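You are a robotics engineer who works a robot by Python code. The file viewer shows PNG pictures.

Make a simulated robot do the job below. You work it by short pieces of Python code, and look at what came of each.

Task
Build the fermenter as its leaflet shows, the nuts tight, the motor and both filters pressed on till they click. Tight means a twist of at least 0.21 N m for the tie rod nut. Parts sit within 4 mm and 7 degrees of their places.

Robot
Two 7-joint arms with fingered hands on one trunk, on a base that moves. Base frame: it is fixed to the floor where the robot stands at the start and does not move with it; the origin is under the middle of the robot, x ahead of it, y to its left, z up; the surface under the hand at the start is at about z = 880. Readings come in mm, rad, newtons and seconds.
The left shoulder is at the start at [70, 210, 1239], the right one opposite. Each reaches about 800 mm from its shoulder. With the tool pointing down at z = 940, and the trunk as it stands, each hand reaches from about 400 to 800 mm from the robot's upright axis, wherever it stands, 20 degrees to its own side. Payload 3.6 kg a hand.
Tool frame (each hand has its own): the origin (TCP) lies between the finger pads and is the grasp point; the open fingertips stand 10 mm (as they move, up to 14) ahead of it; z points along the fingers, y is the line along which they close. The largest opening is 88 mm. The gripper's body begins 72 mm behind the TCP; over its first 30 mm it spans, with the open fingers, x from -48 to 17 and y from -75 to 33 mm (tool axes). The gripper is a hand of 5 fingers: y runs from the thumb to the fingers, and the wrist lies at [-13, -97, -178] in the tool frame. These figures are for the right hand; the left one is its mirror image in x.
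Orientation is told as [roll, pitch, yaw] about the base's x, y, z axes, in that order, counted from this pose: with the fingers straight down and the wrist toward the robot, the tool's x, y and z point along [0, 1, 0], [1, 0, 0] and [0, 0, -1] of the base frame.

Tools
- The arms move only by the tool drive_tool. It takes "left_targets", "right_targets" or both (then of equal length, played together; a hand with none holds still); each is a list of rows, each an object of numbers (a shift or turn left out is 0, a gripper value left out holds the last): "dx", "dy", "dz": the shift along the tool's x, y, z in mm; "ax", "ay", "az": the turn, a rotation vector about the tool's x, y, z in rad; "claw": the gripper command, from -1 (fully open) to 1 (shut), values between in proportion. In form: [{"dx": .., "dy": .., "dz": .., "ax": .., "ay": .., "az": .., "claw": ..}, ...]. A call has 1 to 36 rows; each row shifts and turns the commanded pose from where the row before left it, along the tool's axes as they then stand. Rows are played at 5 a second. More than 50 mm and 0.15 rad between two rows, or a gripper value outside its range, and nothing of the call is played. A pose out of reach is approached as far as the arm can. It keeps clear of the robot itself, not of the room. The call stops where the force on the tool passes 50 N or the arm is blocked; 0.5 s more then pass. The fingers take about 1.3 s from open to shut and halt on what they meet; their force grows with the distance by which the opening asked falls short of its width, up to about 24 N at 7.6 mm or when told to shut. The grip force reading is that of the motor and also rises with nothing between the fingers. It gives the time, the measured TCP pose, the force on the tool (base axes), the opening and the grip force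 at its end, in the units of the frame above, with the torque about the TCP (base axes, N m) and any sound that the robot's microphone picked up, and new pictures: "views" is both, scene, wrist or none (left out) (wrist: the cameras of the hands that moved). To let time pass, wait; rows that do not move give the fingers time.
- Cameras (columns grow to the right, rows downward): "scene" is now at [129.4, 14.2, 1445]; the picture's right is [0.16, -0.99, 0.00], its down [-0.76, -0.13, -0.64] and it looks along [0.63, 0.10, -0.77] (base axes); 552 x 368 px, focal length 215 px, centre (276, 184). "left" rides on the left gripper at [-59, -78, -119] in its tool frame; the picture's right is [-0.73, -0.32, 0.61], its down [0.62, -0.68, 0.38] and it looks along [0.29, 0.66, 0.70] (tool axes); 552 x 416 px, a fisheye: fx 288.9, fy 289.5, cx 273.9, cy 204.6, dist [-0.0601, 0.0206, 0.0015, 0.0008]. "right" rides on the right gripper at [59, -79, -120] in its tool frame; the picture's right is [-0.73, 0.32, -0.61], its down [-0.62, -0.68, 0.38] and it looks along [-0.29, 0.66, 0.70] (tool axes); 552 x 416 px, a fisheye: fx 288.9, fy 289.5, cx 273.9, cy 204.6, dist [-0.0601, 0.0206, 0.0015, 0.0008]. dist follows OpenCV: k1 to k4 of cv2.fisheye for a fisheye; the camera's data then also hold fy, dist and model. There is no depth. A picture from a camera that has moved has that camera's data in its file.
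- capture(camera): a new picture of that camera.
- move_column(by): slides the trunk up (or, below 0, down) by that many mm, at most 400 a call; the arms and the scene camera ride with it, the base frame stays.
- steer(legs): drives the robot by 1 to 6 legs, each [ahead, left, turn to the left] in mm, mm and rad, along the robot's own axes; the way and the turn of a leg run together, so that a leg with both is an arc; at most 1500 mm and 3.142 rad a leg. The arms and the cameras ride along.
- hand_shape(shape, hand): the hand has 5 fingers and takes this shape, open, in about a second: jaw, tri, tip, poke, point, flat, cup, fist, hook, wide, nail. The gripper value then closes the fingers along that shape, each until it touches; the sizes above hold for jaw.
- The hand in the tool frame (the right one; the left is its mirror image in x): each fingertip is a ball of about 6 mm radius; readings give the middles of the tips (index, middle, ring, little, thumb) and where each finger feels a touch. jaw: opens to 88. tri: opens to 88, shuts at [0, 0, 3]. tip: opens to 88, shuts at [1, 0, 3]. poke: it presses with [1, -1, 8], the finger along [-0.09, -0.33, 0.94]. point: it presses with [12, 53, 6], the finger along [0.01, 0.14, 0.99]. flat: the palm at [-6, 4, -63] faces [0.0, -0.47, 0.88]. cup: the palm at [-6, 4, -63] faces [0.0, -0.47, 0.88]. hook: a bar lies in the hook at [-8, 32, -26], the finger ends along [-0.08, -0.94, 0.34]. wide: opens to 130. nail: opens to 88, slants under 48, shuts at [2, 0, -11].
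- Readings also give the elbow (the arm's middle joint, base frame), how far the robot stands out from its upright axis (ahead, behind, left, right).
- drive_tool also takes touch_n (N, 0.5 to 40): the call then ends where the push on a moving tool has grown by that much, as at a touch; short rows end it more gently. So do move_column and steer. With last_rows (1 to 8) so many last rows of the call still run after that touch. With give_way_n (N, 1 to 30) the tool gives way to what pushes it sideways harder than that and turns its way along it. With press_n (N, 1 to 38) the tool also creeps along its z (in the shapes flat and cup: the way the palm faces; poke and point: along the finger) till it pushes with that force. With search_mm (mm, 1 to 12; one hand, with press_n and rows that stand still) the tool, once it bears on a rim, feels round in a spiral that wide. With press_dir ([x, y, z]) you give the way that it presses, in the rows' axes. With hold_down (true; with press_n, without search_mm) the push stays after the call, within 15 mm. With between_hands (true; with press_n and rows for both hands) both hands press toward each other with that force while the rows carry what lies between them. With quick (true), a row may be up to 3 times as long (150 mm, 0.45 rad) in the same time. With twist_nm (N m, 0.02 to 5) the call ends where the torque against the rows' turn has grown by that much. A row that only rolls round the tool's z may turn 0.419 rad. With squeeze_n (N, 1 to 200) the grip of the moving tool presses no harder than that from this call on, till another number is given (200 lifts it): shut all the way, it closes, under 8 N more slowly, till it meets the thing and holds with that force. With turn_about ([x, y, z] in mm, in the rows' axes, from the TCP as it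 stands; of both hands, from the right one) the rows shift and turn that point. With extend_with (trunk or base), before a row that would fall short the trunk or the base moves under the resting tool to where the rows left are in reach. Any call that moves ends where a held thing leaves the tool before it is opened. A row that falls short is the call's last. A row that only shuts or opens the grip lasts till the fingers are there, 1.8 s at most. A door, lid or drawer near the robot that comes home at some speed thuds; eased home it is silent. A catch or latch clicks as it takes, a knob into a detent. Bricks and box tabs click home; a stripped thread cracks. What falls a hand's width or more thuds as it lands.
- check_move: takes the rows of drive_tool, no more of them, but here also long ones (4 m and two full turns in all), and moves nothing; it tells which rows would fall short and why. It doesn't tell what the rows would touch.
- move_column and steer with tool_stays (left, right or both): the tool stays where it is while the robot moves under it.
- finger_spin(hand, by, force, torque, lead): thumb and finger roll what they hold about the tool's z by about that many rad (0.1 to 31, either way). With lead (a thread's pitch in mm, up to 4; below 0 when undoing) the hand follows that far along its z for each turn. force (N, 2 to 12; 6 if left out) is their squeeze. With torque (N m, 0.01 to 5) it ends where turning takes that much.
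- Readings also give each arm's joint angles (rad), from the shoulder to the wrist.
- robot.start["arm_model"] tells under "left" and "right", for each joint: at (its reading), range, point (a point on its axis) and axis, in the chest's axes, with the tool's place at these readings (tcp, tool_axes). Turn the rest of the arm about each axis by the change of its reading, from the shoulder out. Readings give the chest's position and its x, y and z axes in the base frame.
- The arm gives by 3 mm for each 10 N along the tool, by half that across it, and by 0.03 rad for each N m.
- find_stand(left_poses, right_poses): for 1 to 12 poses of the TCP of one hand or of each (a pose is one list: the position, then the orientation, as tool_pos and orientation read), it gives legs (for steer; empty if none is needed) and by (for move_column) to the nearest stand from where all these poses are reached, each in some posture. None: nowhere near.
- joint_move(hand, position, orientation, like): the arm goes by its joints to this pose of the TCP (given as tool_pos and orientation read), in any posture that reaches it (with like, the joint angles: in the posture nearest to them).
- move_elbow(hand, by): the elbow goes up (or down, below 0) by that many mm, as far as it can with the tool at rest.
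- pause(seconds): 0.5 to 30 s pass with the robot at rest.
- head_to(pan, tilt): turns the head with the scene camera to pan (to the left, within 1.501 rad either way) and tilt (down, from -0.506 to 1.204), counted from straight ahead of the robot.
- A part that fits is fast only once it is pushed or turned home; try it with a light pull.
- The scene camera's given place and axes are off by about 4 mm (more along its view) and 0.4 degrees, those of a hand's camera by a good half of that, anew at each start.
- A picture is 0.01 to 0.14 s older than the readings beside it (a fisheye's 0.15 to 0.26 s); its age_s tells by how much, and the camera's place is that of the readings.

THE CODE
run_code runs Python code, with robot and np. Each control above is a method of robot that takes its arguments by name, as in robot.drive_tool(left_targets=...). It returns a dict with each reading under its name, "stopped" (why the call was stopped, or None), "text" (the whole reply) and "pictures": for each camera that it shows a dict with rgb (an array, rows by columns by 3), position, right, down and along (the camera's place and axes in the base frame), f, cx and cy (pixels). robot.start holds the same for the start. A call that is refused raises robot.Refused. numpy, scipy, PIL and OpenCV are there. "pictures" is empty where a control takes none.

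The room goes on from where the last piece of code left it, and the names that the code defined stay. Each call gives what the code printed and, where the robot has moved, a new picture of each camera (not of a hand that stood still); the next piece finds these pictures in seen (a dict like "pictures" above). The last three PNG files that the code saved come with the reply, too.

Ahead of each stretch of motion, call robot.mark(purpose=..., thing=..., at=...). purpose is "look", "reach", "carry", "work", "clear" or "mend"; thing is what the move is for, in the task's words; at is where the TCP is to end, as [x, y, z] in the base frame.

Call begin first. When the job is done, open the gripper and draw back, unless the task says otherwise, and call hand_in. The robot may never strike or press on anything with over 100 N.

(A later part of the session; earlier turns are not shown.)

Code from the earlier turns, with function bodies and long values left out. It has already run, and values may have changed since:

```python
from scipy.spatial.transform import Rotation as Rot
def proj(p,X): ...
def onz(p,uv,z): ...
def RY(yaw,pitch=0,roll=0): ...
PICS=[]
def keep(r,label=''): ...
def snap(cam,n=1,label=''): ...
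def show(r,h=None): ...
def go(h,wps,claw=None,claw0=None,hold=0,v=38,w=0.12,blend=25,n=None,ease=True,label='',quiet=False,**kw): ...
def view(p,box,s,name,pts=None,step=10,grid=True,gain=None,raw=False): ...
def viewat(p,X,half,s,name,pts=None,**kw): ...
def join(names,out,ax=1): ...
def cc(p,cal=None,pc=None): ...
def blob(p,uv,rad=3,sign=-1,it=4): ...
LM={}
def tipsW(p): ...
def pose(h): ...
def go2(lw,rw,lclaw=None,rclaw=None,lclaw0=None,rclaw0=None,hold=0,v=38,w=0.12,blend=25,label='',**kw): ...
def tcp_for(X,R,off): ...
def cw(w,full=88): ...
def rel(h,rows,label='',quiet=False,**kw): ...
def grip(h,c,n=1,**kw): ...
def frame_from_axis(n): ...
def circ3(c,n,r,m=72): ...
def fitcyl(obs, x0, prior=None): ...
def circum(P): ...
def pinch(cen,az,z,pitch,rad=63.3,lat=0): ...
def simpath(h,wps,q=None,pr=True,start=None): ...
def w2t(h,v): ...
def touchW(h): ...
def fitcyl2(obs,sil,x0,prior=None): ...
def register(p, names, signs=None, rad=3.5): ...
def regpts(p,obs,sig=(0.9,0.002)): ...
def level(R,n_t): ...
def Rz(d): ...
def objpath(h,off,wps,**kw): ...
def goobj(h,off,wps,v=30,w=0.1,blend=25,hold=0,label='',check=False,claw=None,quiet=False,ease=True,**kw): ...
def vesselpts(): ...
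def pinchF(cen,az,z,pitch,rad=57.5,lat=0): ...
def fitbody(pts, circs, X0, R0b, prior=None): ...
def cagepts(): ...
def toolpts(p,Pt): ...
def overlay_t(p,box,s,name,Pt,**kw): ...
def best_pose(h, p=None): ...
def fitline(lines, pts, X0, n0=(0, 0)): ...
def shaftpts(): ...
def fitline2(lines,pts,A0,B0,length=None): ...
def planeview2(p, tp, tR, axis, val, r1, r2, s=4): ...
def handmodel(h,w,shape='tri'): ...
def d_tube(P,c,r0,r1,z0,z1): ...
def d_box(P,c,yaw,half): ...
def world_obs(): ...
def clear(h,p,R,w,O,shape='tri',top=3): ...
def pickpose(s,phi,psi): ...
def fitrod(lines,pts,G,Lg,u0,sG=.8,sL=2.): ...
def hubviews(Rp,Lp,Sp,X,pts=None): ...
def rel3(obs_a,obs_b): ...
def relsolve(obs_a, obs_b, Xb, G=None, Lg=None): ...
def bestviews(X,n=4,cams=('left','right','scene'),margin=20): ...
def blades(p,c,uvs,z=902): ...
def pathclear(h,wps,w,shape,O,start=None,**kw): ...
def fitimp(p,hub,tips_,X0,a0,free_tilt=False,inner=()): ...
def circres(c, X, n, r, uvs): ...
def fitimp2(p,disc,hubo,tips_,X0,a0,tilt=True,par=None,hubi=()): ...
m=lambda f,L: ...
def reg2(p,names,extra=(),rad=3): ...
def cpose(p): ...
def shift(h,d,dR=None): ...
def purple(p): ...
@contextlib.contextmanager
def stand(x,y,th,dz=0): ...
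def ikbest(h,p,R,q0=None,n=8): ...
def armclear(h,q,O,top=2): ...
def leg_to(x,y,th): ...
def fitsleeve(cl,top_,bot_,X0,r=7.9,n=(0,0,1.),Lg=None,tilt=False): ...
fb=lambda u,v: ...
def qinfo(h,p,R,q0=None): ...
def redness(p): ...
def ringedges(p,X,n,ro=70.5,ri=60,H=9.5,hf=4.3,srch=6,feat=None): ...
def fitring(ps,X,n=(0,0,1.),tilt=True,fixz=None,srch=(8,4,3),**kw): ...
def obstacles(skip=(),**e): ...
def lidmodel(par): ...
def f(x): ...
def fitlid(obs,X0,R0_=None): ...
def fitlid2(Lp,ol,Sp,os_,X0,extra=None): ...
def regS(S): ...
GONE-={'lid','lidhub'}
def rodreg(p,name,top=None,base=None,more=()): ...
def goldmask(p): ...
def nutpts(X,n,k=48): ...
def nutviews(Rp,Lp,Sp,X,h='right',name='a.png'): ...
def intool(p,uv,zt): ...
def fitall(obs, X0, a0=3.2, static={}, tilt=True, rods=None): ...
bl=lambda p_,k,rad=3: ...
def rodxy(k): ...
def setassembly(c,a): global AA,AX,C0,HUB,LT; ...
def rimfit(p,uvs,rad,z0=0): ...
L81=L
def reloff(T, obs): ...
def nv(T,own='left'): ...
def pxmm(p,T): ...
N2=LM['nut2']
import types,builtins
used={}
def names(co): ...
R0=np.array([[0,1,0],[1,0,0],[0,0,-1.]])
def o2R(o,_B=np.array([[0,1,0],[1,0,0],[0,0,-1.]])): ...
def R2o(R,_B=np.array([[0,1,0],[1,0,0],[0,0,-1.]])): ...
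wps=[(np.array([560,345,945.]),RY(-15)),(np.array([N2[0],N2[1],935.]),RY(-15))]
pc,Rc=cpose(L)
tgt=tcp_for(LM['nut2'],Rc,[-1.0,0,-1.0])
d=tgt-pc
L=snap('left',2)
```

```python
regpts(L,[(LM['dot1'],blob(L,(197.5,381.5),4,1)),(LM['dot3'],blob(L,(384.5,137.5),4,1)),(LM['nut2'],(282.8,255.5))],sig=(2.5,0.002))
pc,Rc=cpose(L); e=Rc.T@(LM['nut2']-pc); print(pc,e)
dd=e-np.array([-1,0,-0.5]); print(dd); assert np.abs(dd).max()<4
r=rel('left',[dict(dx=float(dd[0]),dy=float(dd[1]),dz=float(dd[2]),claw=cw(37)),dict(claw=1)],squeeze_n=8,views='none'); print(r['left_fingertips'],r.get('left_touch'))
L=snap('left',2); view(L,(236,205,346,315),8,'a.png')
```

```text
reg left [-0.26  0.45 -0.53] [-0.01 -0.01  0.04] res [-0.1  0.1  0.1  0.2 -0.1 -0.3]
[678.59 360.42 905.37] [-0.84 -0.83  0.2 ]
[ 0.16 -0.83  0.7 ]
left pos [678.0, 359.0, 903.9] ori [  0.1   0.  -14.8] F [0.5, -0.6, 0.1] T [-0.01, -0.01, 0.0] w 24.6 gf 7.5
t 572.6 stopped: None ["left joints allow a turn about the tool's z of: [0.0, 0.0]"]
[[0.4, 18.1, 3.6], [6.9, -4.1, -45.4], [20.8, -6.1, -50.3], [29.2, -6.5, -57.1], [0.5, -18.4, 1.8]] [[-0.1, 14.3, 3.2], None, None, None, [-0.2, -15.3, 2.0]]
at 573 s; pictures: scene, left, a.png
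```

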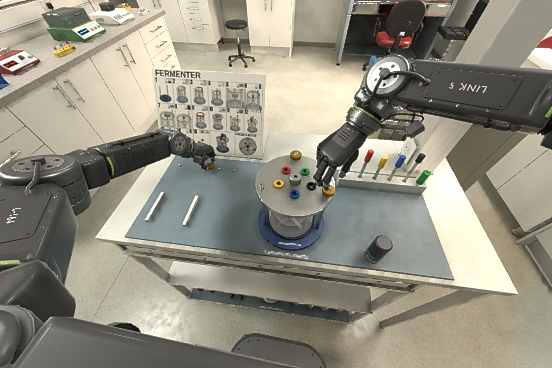

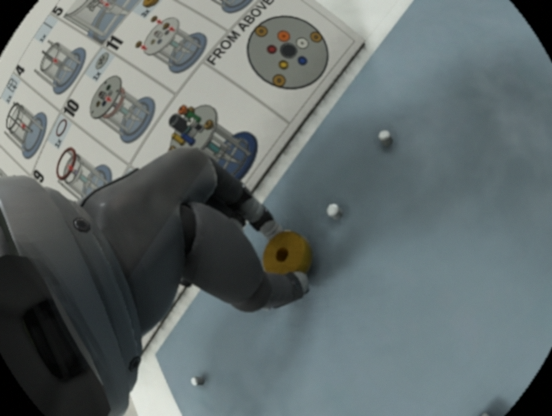

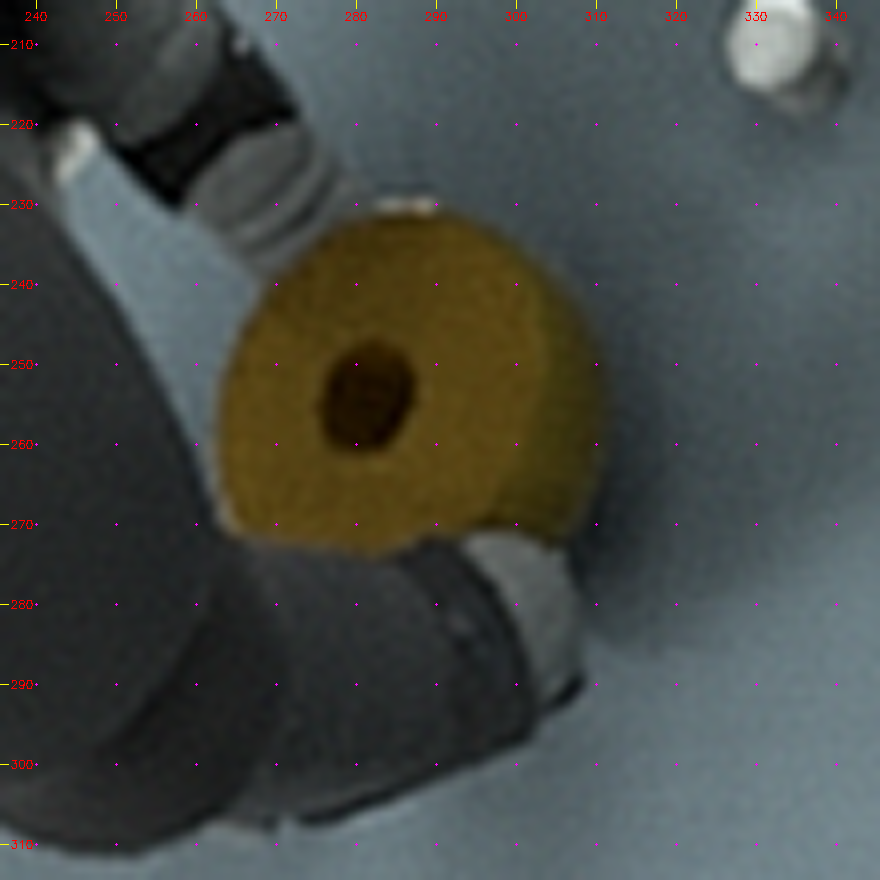

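```python
GONE.add('nut2'); TL=LM['rod left top']
robot.mark(purpose='carry',thing='tie rod nut',at=[477,104,1093])
wps=[shift('left',[-3,-2,40]),(np.array([560,240,1095.]),RY(-35)),(np.array([490,135,1130.]),RY(-46)),(np.array([TL[0]+0.8,TL[1]+0.3,1120.]),RY(-46))]
pathclear('left',wps,25,'tip',obstacles(['nut2','nut3','mat']))
r=go('left',wps,hold=1,views='none')
L=snap('left',3); R=snap('right',3); S=snap('scene',3)
view(L,(236,205,346,315),8,'a1.png',np.array([TL])); viewat(S,TL+[0,0,10],16,24,'a3.png',np.array([TL])); join(['a1.png','a3.png'],'a.png')
print(cpose(L)[0])
```

```text
rod left top (21.4, 55, [477, 104, 1120], [0, -18, 2])
   ports (33.3, 55, [477, 104, 1120], [-3, 18, 2])
   lid (37.1, 55, [477, 104, 1120], [0, -18, 2])
   lidhub (43.6, 55, [477, 104, 1120], [-5, 29, -6])
   gasket (47.6, 53, [480, 111, 1122], [-3, 18, 2])
left pos [476.8, 104.1, 1119.5] ori [ -0.1  -0.2 -46. ] F [-0.9, -0.3, -0.3] T [-0.01, 0.01, -0.01] w 24.3 gf 8.3
t 577.4 stopped: None ["left joints allow a turn about the tool's z of: [1.92, -2.618]"]
[ 476.42  104.83 1118.92]
at 578 s; pictures: scene, left, a.png
```

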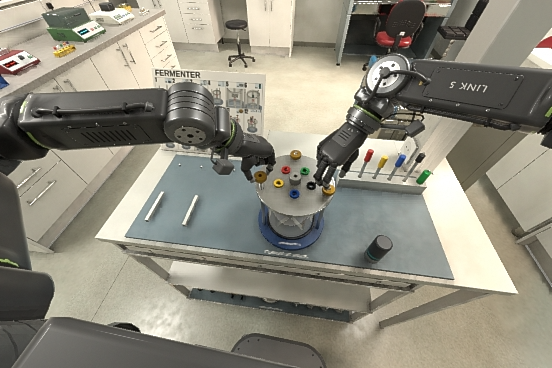

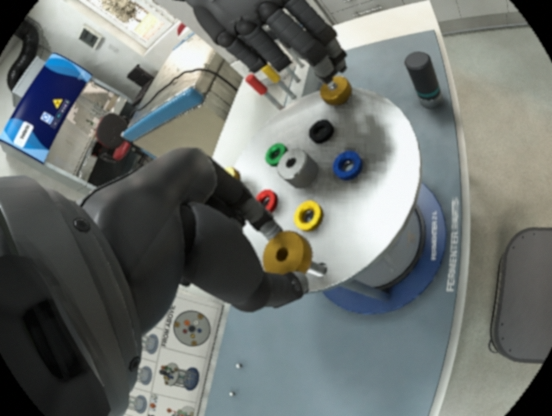

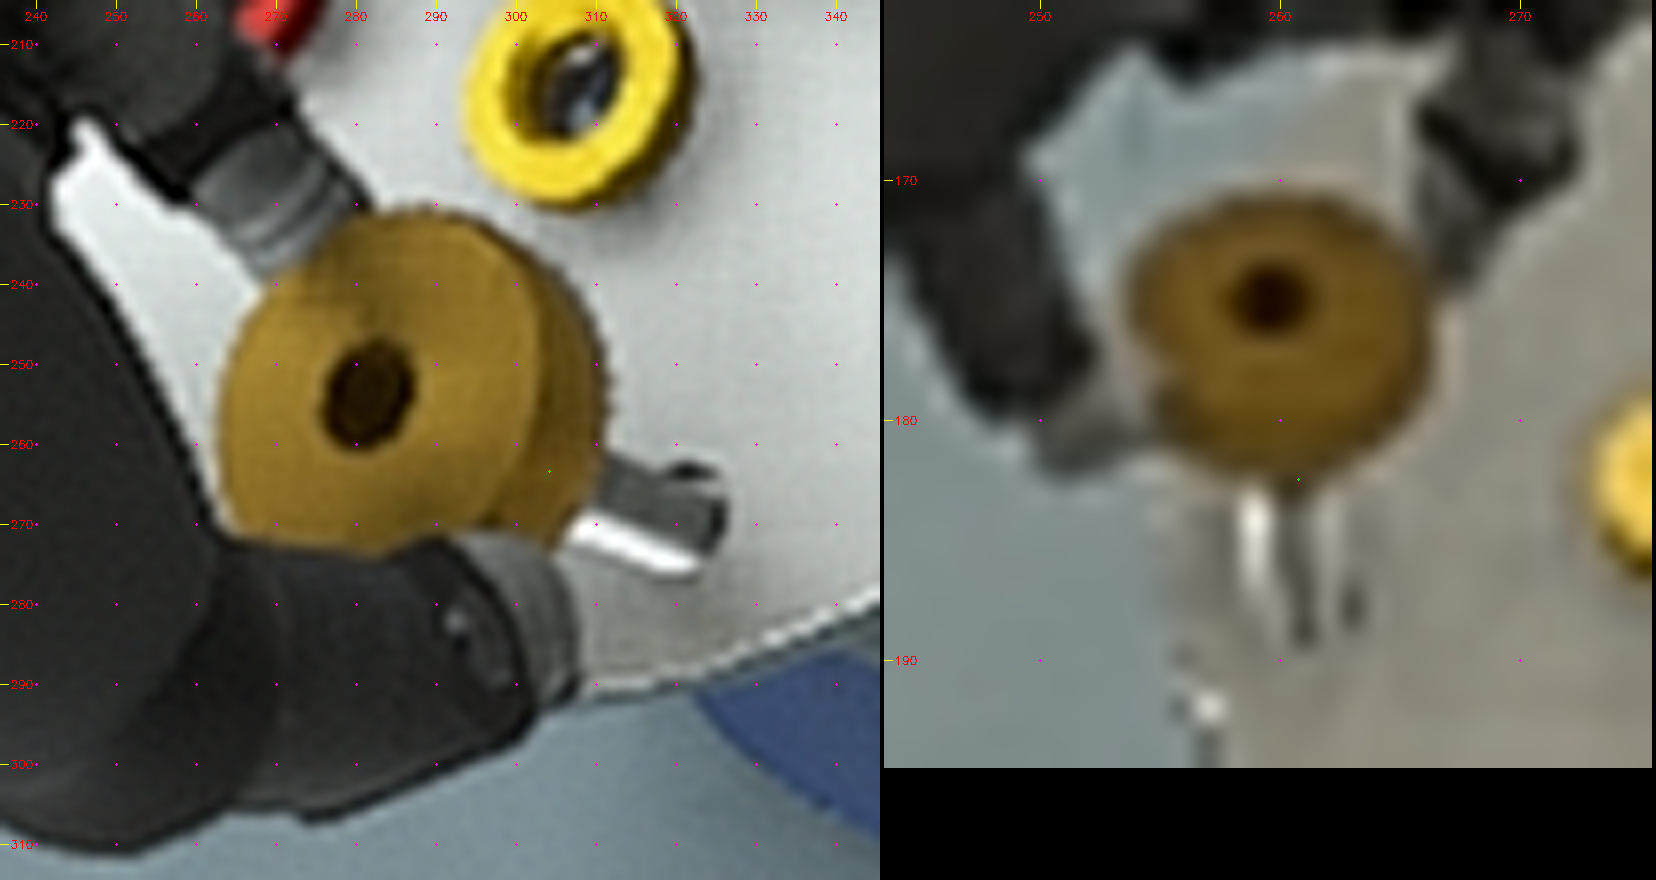

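```python
a=pxmm(L,TL-[0,0,9]); top=np.array([320.5,270])-18.6*a; print(a,top)
d=reloff(TL,[(L,top,(281.5,253.8)),(S,(260.2,182.7),(259.7,175.0))])
for hh in (27,28.6,30):
    print(hh,(onz(cc(L),(281.5,253.8),TL[2]+hh)-onz(cc(L),top,TL[2])).round(1),(onz(cc(S),(259.7,175),TL[2]+hh)-onz(cc(S),(260.2,182.7),TL[2])).round(1))
print(rimfit(L,[(263,258),(266,245),(275,234.5),(286,230.5),(297,234),(302.5,243),(303,253),(299,265)],14.4))
print(rimfit(L81,[(262.3,256),(265.5,243),(275,232),(286,228),(297,231),(302.5,241),(303,251),(299,263)],14.4))
```

```text
[0.75 0.33] [306.6  263.95]
offset [ 1.8   0.2  24.75] res [ 0.1  0.   0.  -0.2]
27 [ 0.1  0.6 27. ] [-0.3 -0.5 27. ]
28.6 [-1.2  0.8 28.6] [-1.7 -0.9 28.6]
30 [-2.3  1.  30. ] [-2.9 -1.3 30. ]
tool [0.74 2.6  3.7 ] rms 0.08 world [ 478.8  103.5 1115.2]
[0.74 2.6  3.7 ]
tool [-0.89  2.12  1.05] rms 0.11 world [607.  392.  901.7]
[-0.89  2.12  1.05]
at 578 s; pictures: none, as the robot has not moved
```

```python
pa=pose('left')[0]
r=go('left',[shift('left',[-0.8,-0.1,-8]),shift('left',[-0.8,-0.1,-29])],v=4,ease=False,touch_n=3,views='none')
print(pose('left')[0]-pa, r['left_fingertips'])
L=snap('left',3); S=snap('scene',3)
view(L,(236,205,346,315),8,'a1.png',np.array([TL])); viewat(S,TL,16,24,'a3.png',np.array([TL])); join(['a1.png','a3.png'],'a.png'); print(cpose(L)[0])
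```

```text
left pos [475.4, 104.1, 1094.6] ori [ -0.1  -0.2 -46. ] F [-0.6, -0.2, -0.4] T [0.02, -0.02, 0.0] w 22.6 gf 8.0
t 580.0 stopped: stopped in row 8 (left hand): the force on the tool changed by as much as was asked; the commanded pose now lies on the row's line, as far along as the tool got ["left joints allow a turn about the tool's z of: [2.094, -2.793]", "stopped in row 8 (left hand): the force on the tool changed by as much as was asked; the commanded pose now lies on the row's line, as far along as the tool got"]
[ -1.4   0.  -24.9] [[0.3, 18.0, 3.4], [6.6, -2.5, -49.1], [22.0, -3.5, -55.0], [31.5, -4.8, -59.0], [0.4, -19.5, 2.5]]
[ 476.68  104.07 1095.11]
at 582 s; pictures: scene, left, a.png
```

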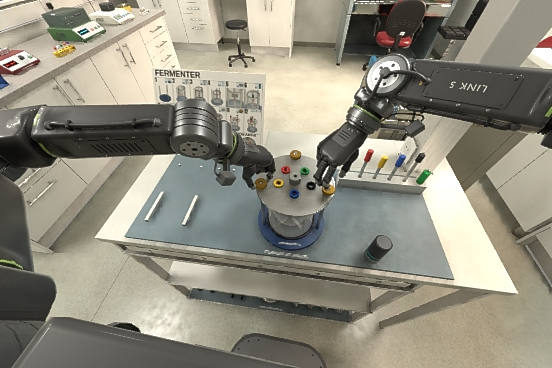

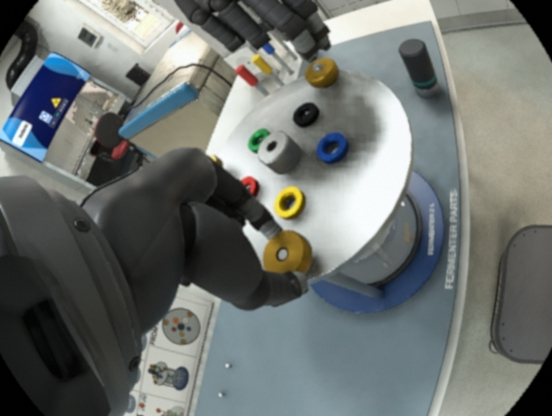

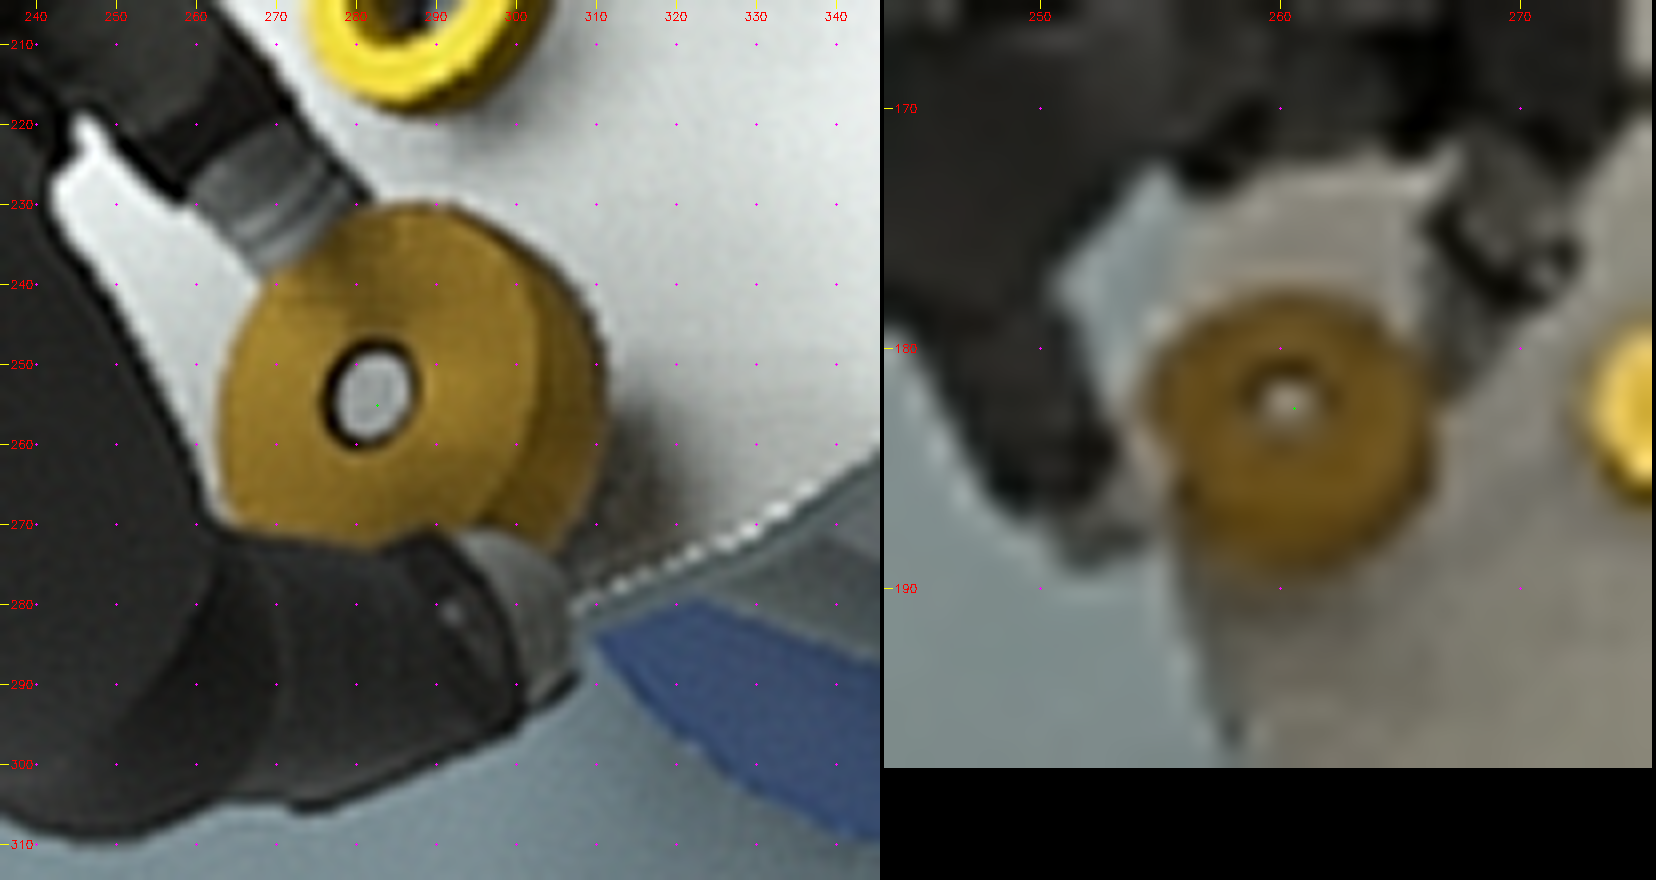

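```python
robot.mark(purpose='work',thing='tie rod nut',at=[476,104,1089])
r=keep(robot.finger_spin(hand='left',by=20,force=6,torque=0.07,lead=1.25)); show(r,'left')
L=snap('left',3); S=snap('scene',3)
view(L,(236,205,346,315),8,'a1.png',np.array([TL])); viewat(S,TL,16,24,'a3.png',np.array([TL])); join(['a1.png','a3.png'],'a.png'); print(cpose(L)[0], r['left_fingertips'])
```

```text
Traceback (most recent call last):
  File "code227", line 2, in <module>
    r=keep(robot.finger_spin(hand='left',by=20,force=6,torque=0.07,lead=1.25)); show(r,'left')
           ~~~~~~~~~~~~~~~~~^^^^^^^^^^^^^^^^^^^^^^^^^^^^^^^^^^^^^^^^^^^^^^^^^
Refused: the controller broke the call off; the robot may have moved
at 643 s; pictures: scene, left
```

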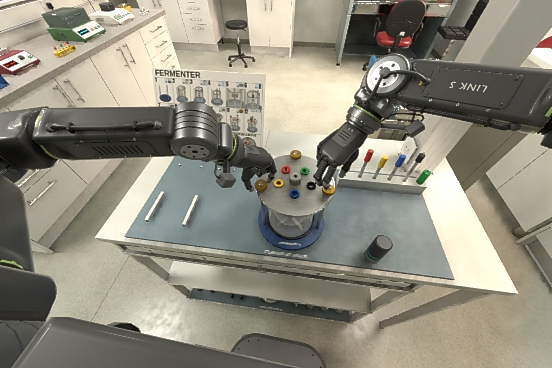

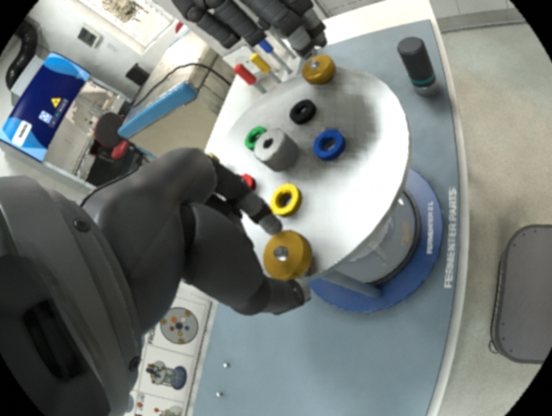

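```python
r=robot.capture(camera='left'); print([k for k in r]); print(r['text'][:900])
L=snap('left',3); S=snap('scene',3)
view(L,(236,205,346,315),8,'a1.png',np.array([TL])); viewat(S,TL,16,24,'a3.png',np.array([TL])); join(['a1.png','a3.png'],'a.png'); print(cpose(L)[0])
```

```text
['stopped', 'text', 'taken', 'pictures']
taken
[ 474.42  105.29 1090.73]
at 643 s; pictures: a.png
```

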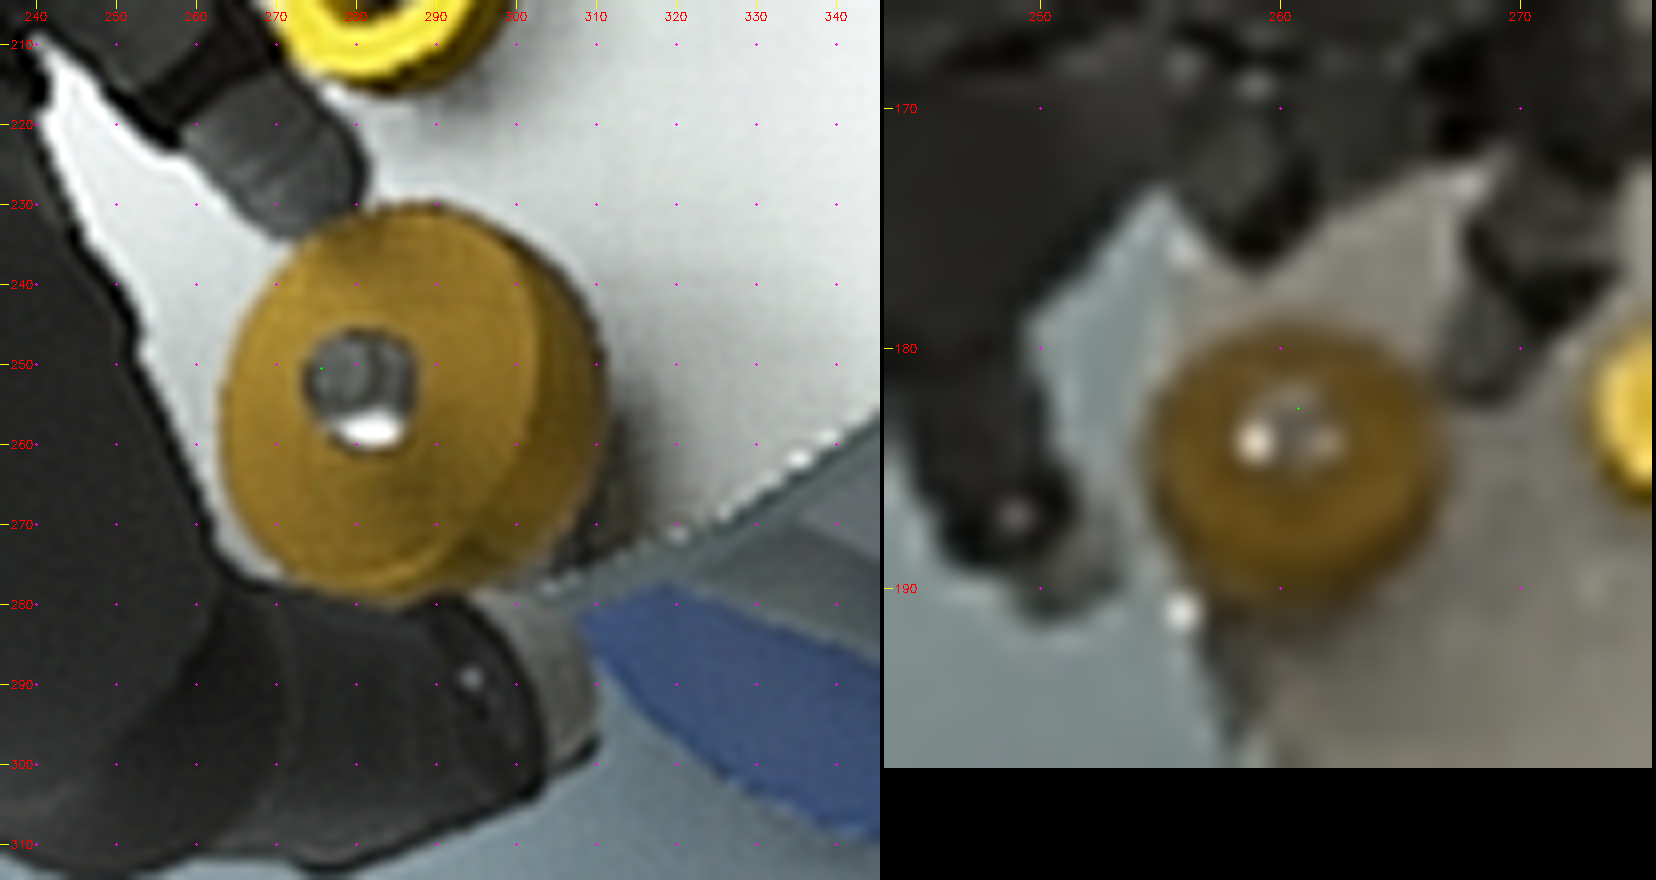

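```python
r=keep(robot.finger_spin(hand='left',by=4.0,force=6,torque=0.07,lead=1.25)); show(r,'left')
L=snap('left',3); S=snap('scene',3)
view(L,(236,205,346,315),8,'a1.png',np.array([TL])); viewat(S,TL,16,24,'a3.png',np.array([TL])); join(['a1.png','a3.png'],'a.png'); print(cpose(L)[0], r['left_fingertips'])
```

```text
left pos [474.6, 103.0, 1091.8] ori [ -0.1  -0.2 -46. ] F [-0.1, -0.8, 0.0] T [0.01, 0.01, -0.02] w 28.5 gf 0.1
t 647.9 stopped: the twist at the wrist rose to the torque asked for ['fingers rolled: 0.628', 'strokes: 1', 'stopped: the twist at the wrist rose to the torque asked for']
[ 474.26  105.31 1090.76] [[-5.7, 21.9, 3.7], [7.2, -2.3, -42.3], [20.7, -6.4, -49.4], [31.6, -5.5, -54.4], [6.0, -20.8, 2.4]]
at 648 s; pictures: scene, left, a.png
```

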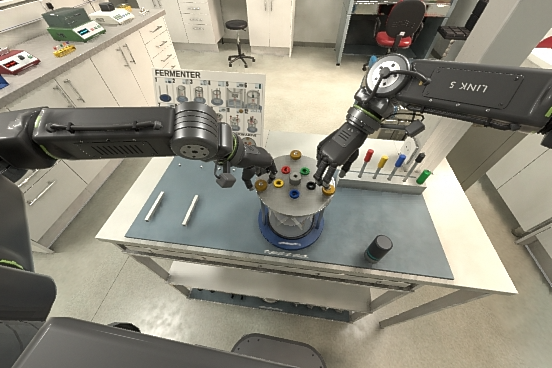

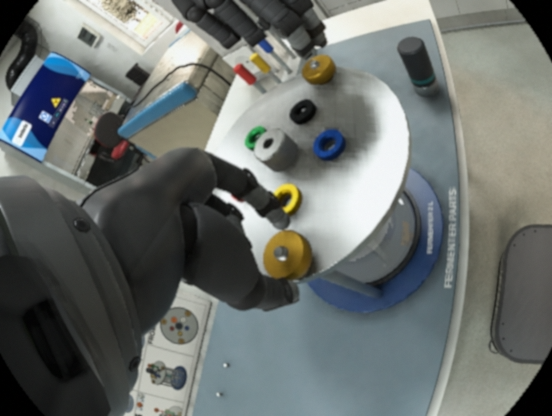

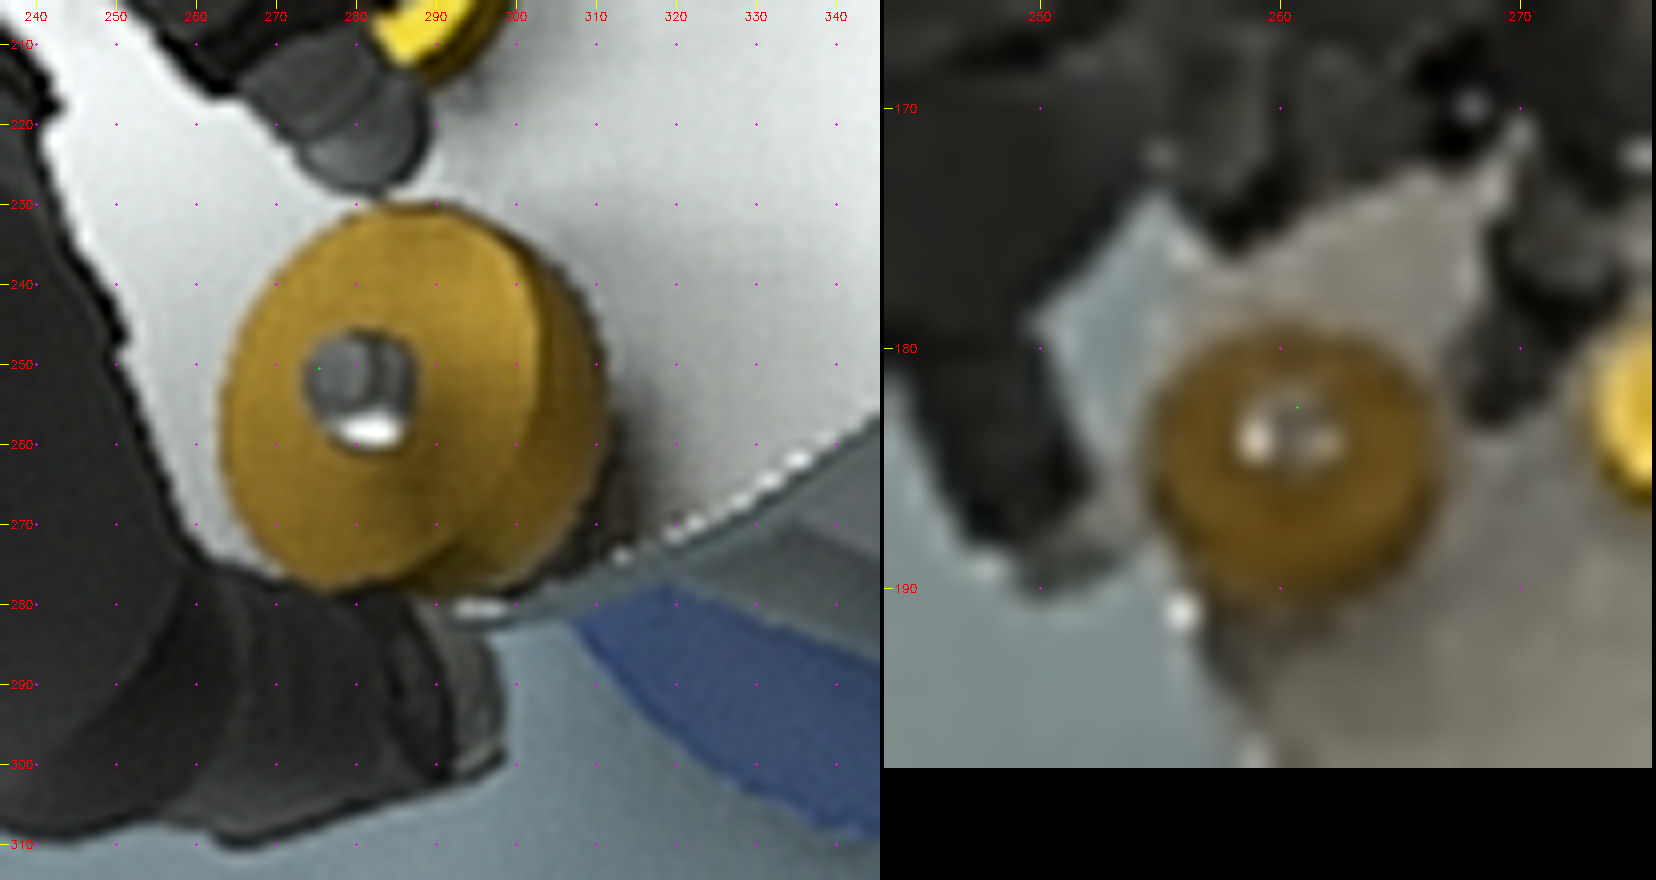

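```python
robot.mark(purpose='reach',thing='tie rod nut',at=[476,104,1089])
pl,Rl=pose('left')
r=go('left',[(pl+[0.3,-0.3,9],RY(-36))],claw=cw(40),views='none',quiet=True)
r=keep(robot.hand_shape(shape='tri',hand='left'))
r=rel('left',[dict(claw=cw(38))],views='none')
L=snap('left',3); R=snap('right',3); S=snap('scene',3)
view(L,(236,205,346,315),8,'a1.png',np.array([TL])); view(R,(186,225,296,335),8,'a2.png',np.array([LM['rod right top']])); join(['a1.png','a2.png'],'a.png'); print(cpose(L)[0], cpose(R)[0], r['left_fingertips'])
```

```text
left pos [475.3, 104.9, 1100.9] ori [  0.1   0.2 -36. ] F [0.2, 0.0, 0.2] T [0.03, 0.02, 0.0] w 37.6 gf 0.0
t 651.8 stopped: None ["left joints allow a turn about the tool's z of: [2.094, -2.618]"]
[ 474.47  104.8  1101.05] [ 493.72  -56.87 1125.22] [[-6.9, 24.9, 3.1], [7.4, 25.1, 3.1], [21.6, -5.9, -47.3], [31.4, -6.5, -52.5], [0.7, -26.3, 3.2]]
at 652 s; pictures: scene, left, a.png
```

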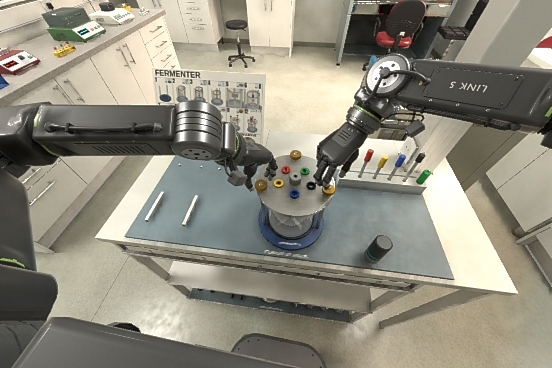

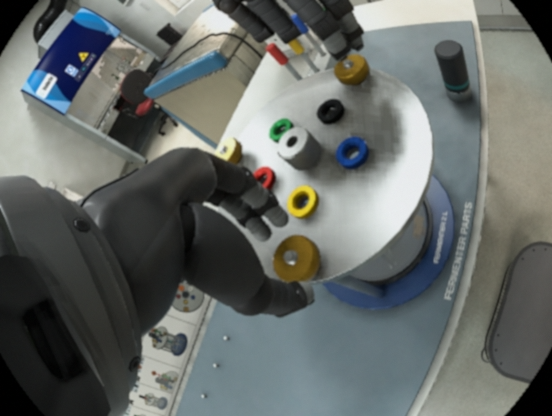

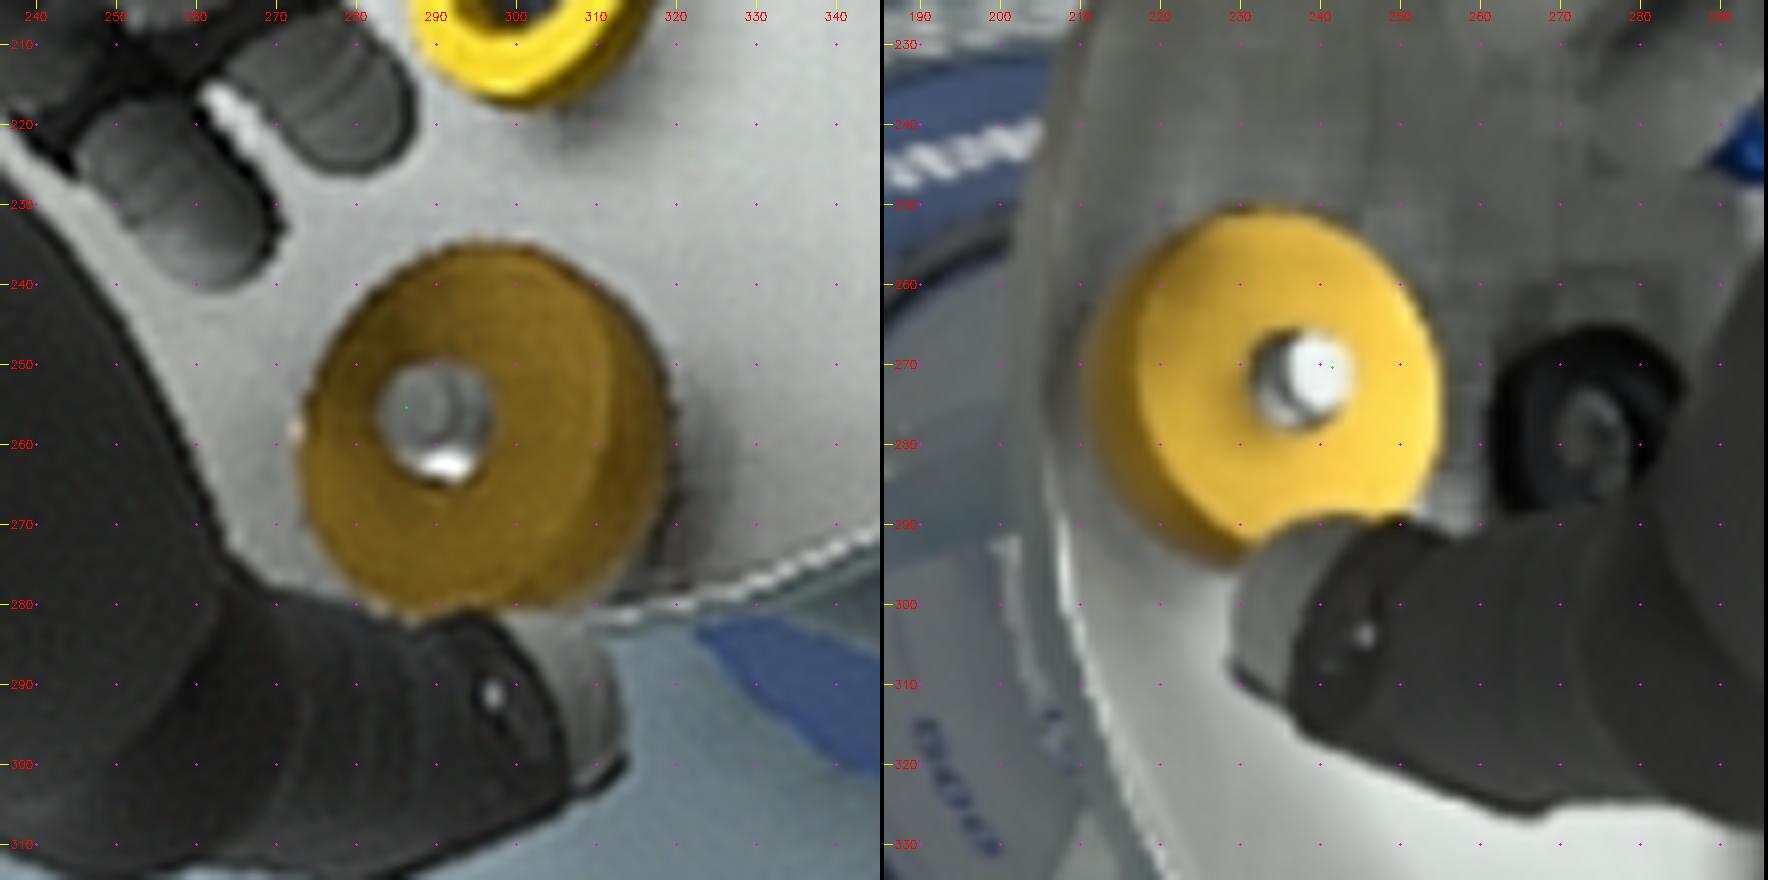

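```python
eL=intool(L,(291,257.3),11.8); eR=intool(R,(236.7,272.2),35.6); print(eL,eR)
dL=cpose(L)[1]@(eL-[-0.8,0.3,-0.5]); dR=cpose(R)[1]@(eR-[0.0,0.0,-0.5]); print(dL,dR)
print(intool(PICS[201],(267,260.5),-0.5))
r=go2([shift('left',dL)],[shift('right',[dR[0],dR[1],-15]),shift('right',dR)],lclaw=cw(37),rclaw=cw(37),v=14,hold=1,views='none')
L=snap('left',2); R=snap('right',2)
view(L,(236,205,346,315),8,'a1.png'); view(R,(206,205,316,315),8,'a2.png'); join(['a1.png','a2.png'],'a.png'); print(cpose(L)[0], cpose(R)[0])
```

```text
[ 0.12  2.03 11.8 ] [-3.08  3.53 35.6 ]
[  1.9   -0.21 -12.31] [ -0.19   4.63 -36.11]
[-1.54  1.34 -0.5 ]
left pos [478.3, 103.4, 1088.3] ori [  0.1   0.2 -36. ] F [0.0, 0.5, -0.1] T [0.0, -0.02, -0.01] w 36.9 gf 0.0
right pos [492.6, -50.8, 1088.5] ori [ -0.1   0.2 135.1] F [-0.4, -0.5, -0.1] T [-0.03, -0.01, -0.01] w 36.7 gf 0.0
t 653.2 stopped: None ["left joints allow a turn about the tool's z of: [2.269, -2.618]", "right joints allow a turn about the tool's z of: [1.222, -0.524]"]
[ 478.81  105.63 1089.25] [ 491.79  -51.98 1089.21]
at 653 s; pictures: scene, right, left, a.png
```

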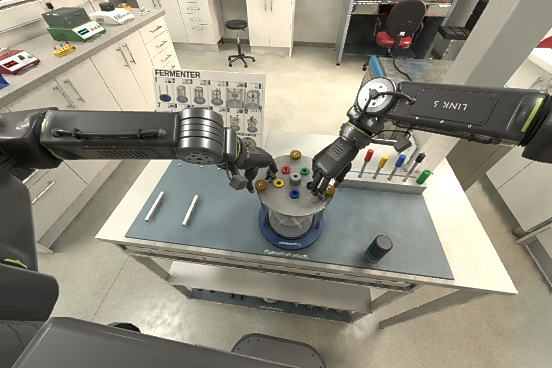

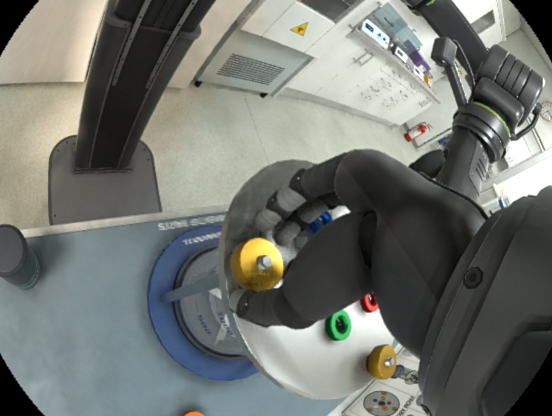

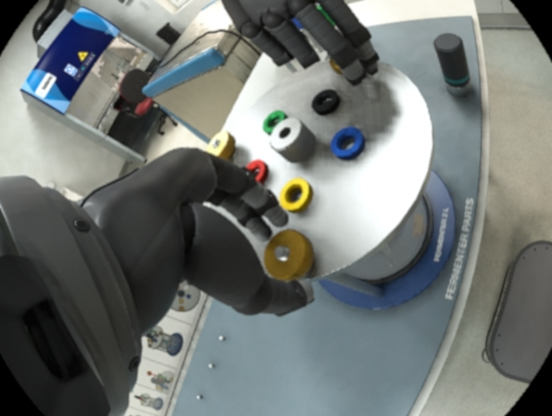

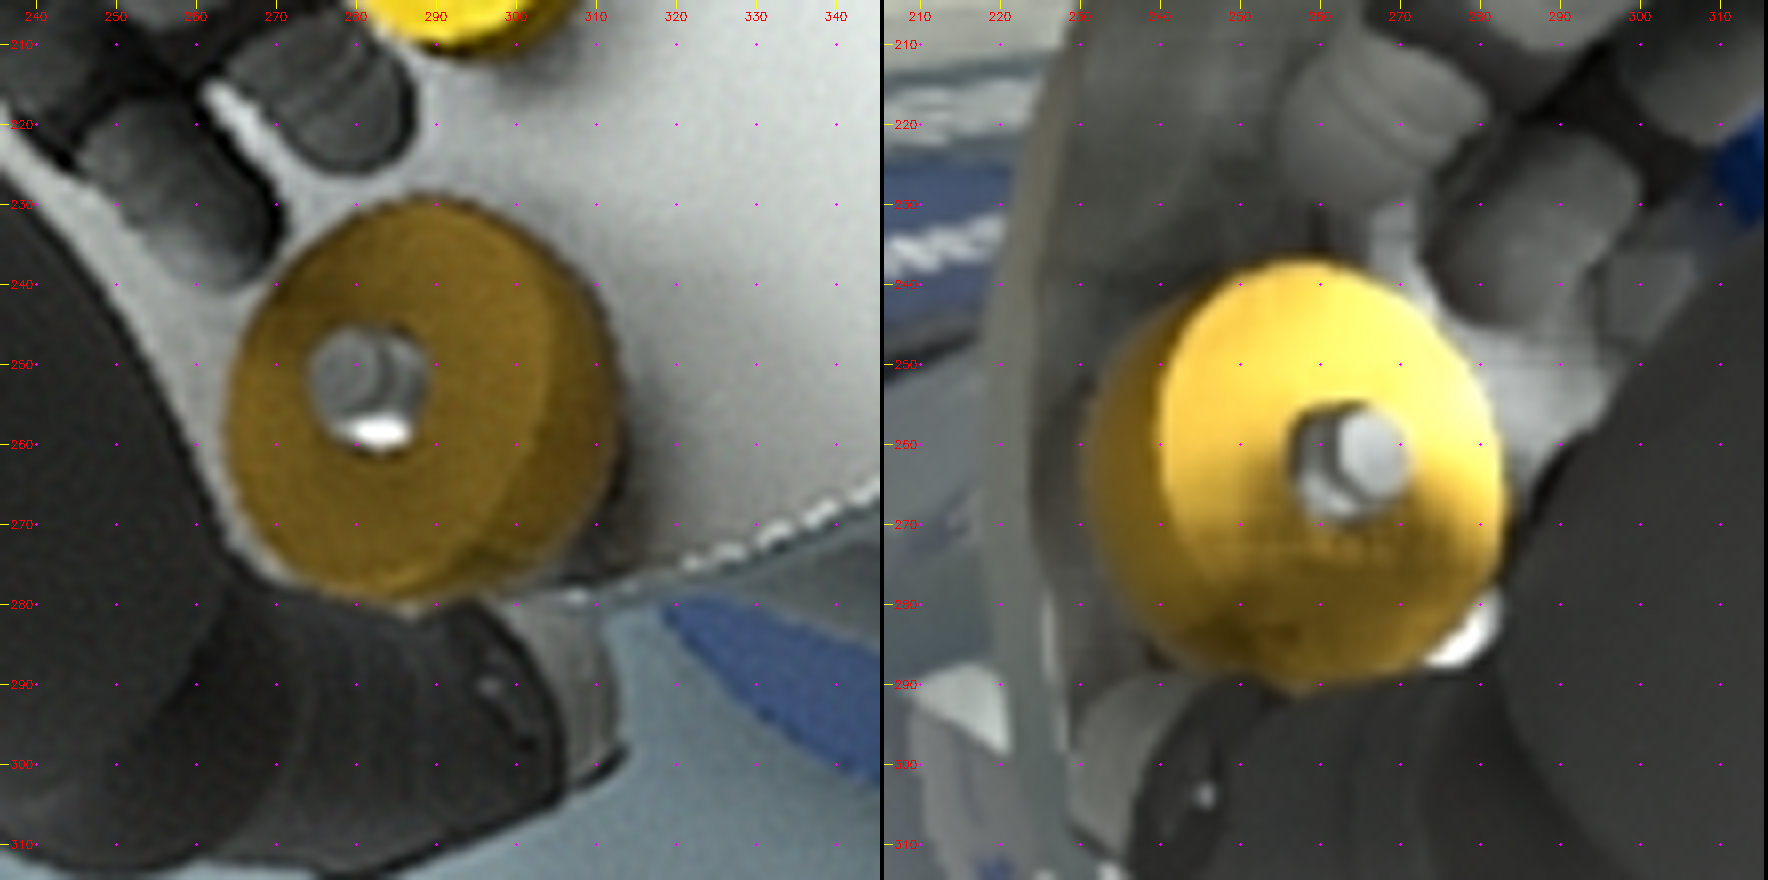

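```python
robot.mark(purpose='work',thing='tie rod nut',at=[478,103,1088])
r=rel('left',[dict(dz=0.5,claw=1)],squeeze_n=20,views='none'); print(r.get('left_touch'))
r=rel('left',[dict(az=0.08)]*10,views='none',twist_nm=0.17); print(r.get('left_touch'))
L=snap('left',2); view(L,(236,205,346,315),8,'a.png')
```

```text
left pos [477.0, 103.6, 1088.4] ori [  0.1   0.2 -36. ] F [-0.1, 1.4, 0.2] T [-0.01, 0.0, -0.07] w 20.9 gf 20.2
t 654.4 stopped: None ["left joints allow a turn about the tool's z of: [2.269, -2.618]"]
[[-5.4, 14.1, 3.6], [7.2, 13.4, 2.8], None, None, [0.5, -14.4, 1.6]]
left pos [481.9, 99.8, 1088.4] ori [ -0.1  -0.2 -79.4] F [5.2, -6.8, 0.8] T [0.02, -0.04, 0.06] w 14.7 gf 20.1
t 658.6 stopped: stopped in row 10 (left hand): the torque grew by the amount asked; the commanded pose is now the measured one ["left joints allow a turn about the tool's z of: [1.396, -3.316]", 'stopped in row 10 (left hand): the torque grew by the amount asked; the commanded pose is now the measured one']
[[-7.9, 9.3, 2.9], None, None, None, [8.4, 3.7, -1.0]]
at 659 s; pictures: scene, right, left, a.png
```

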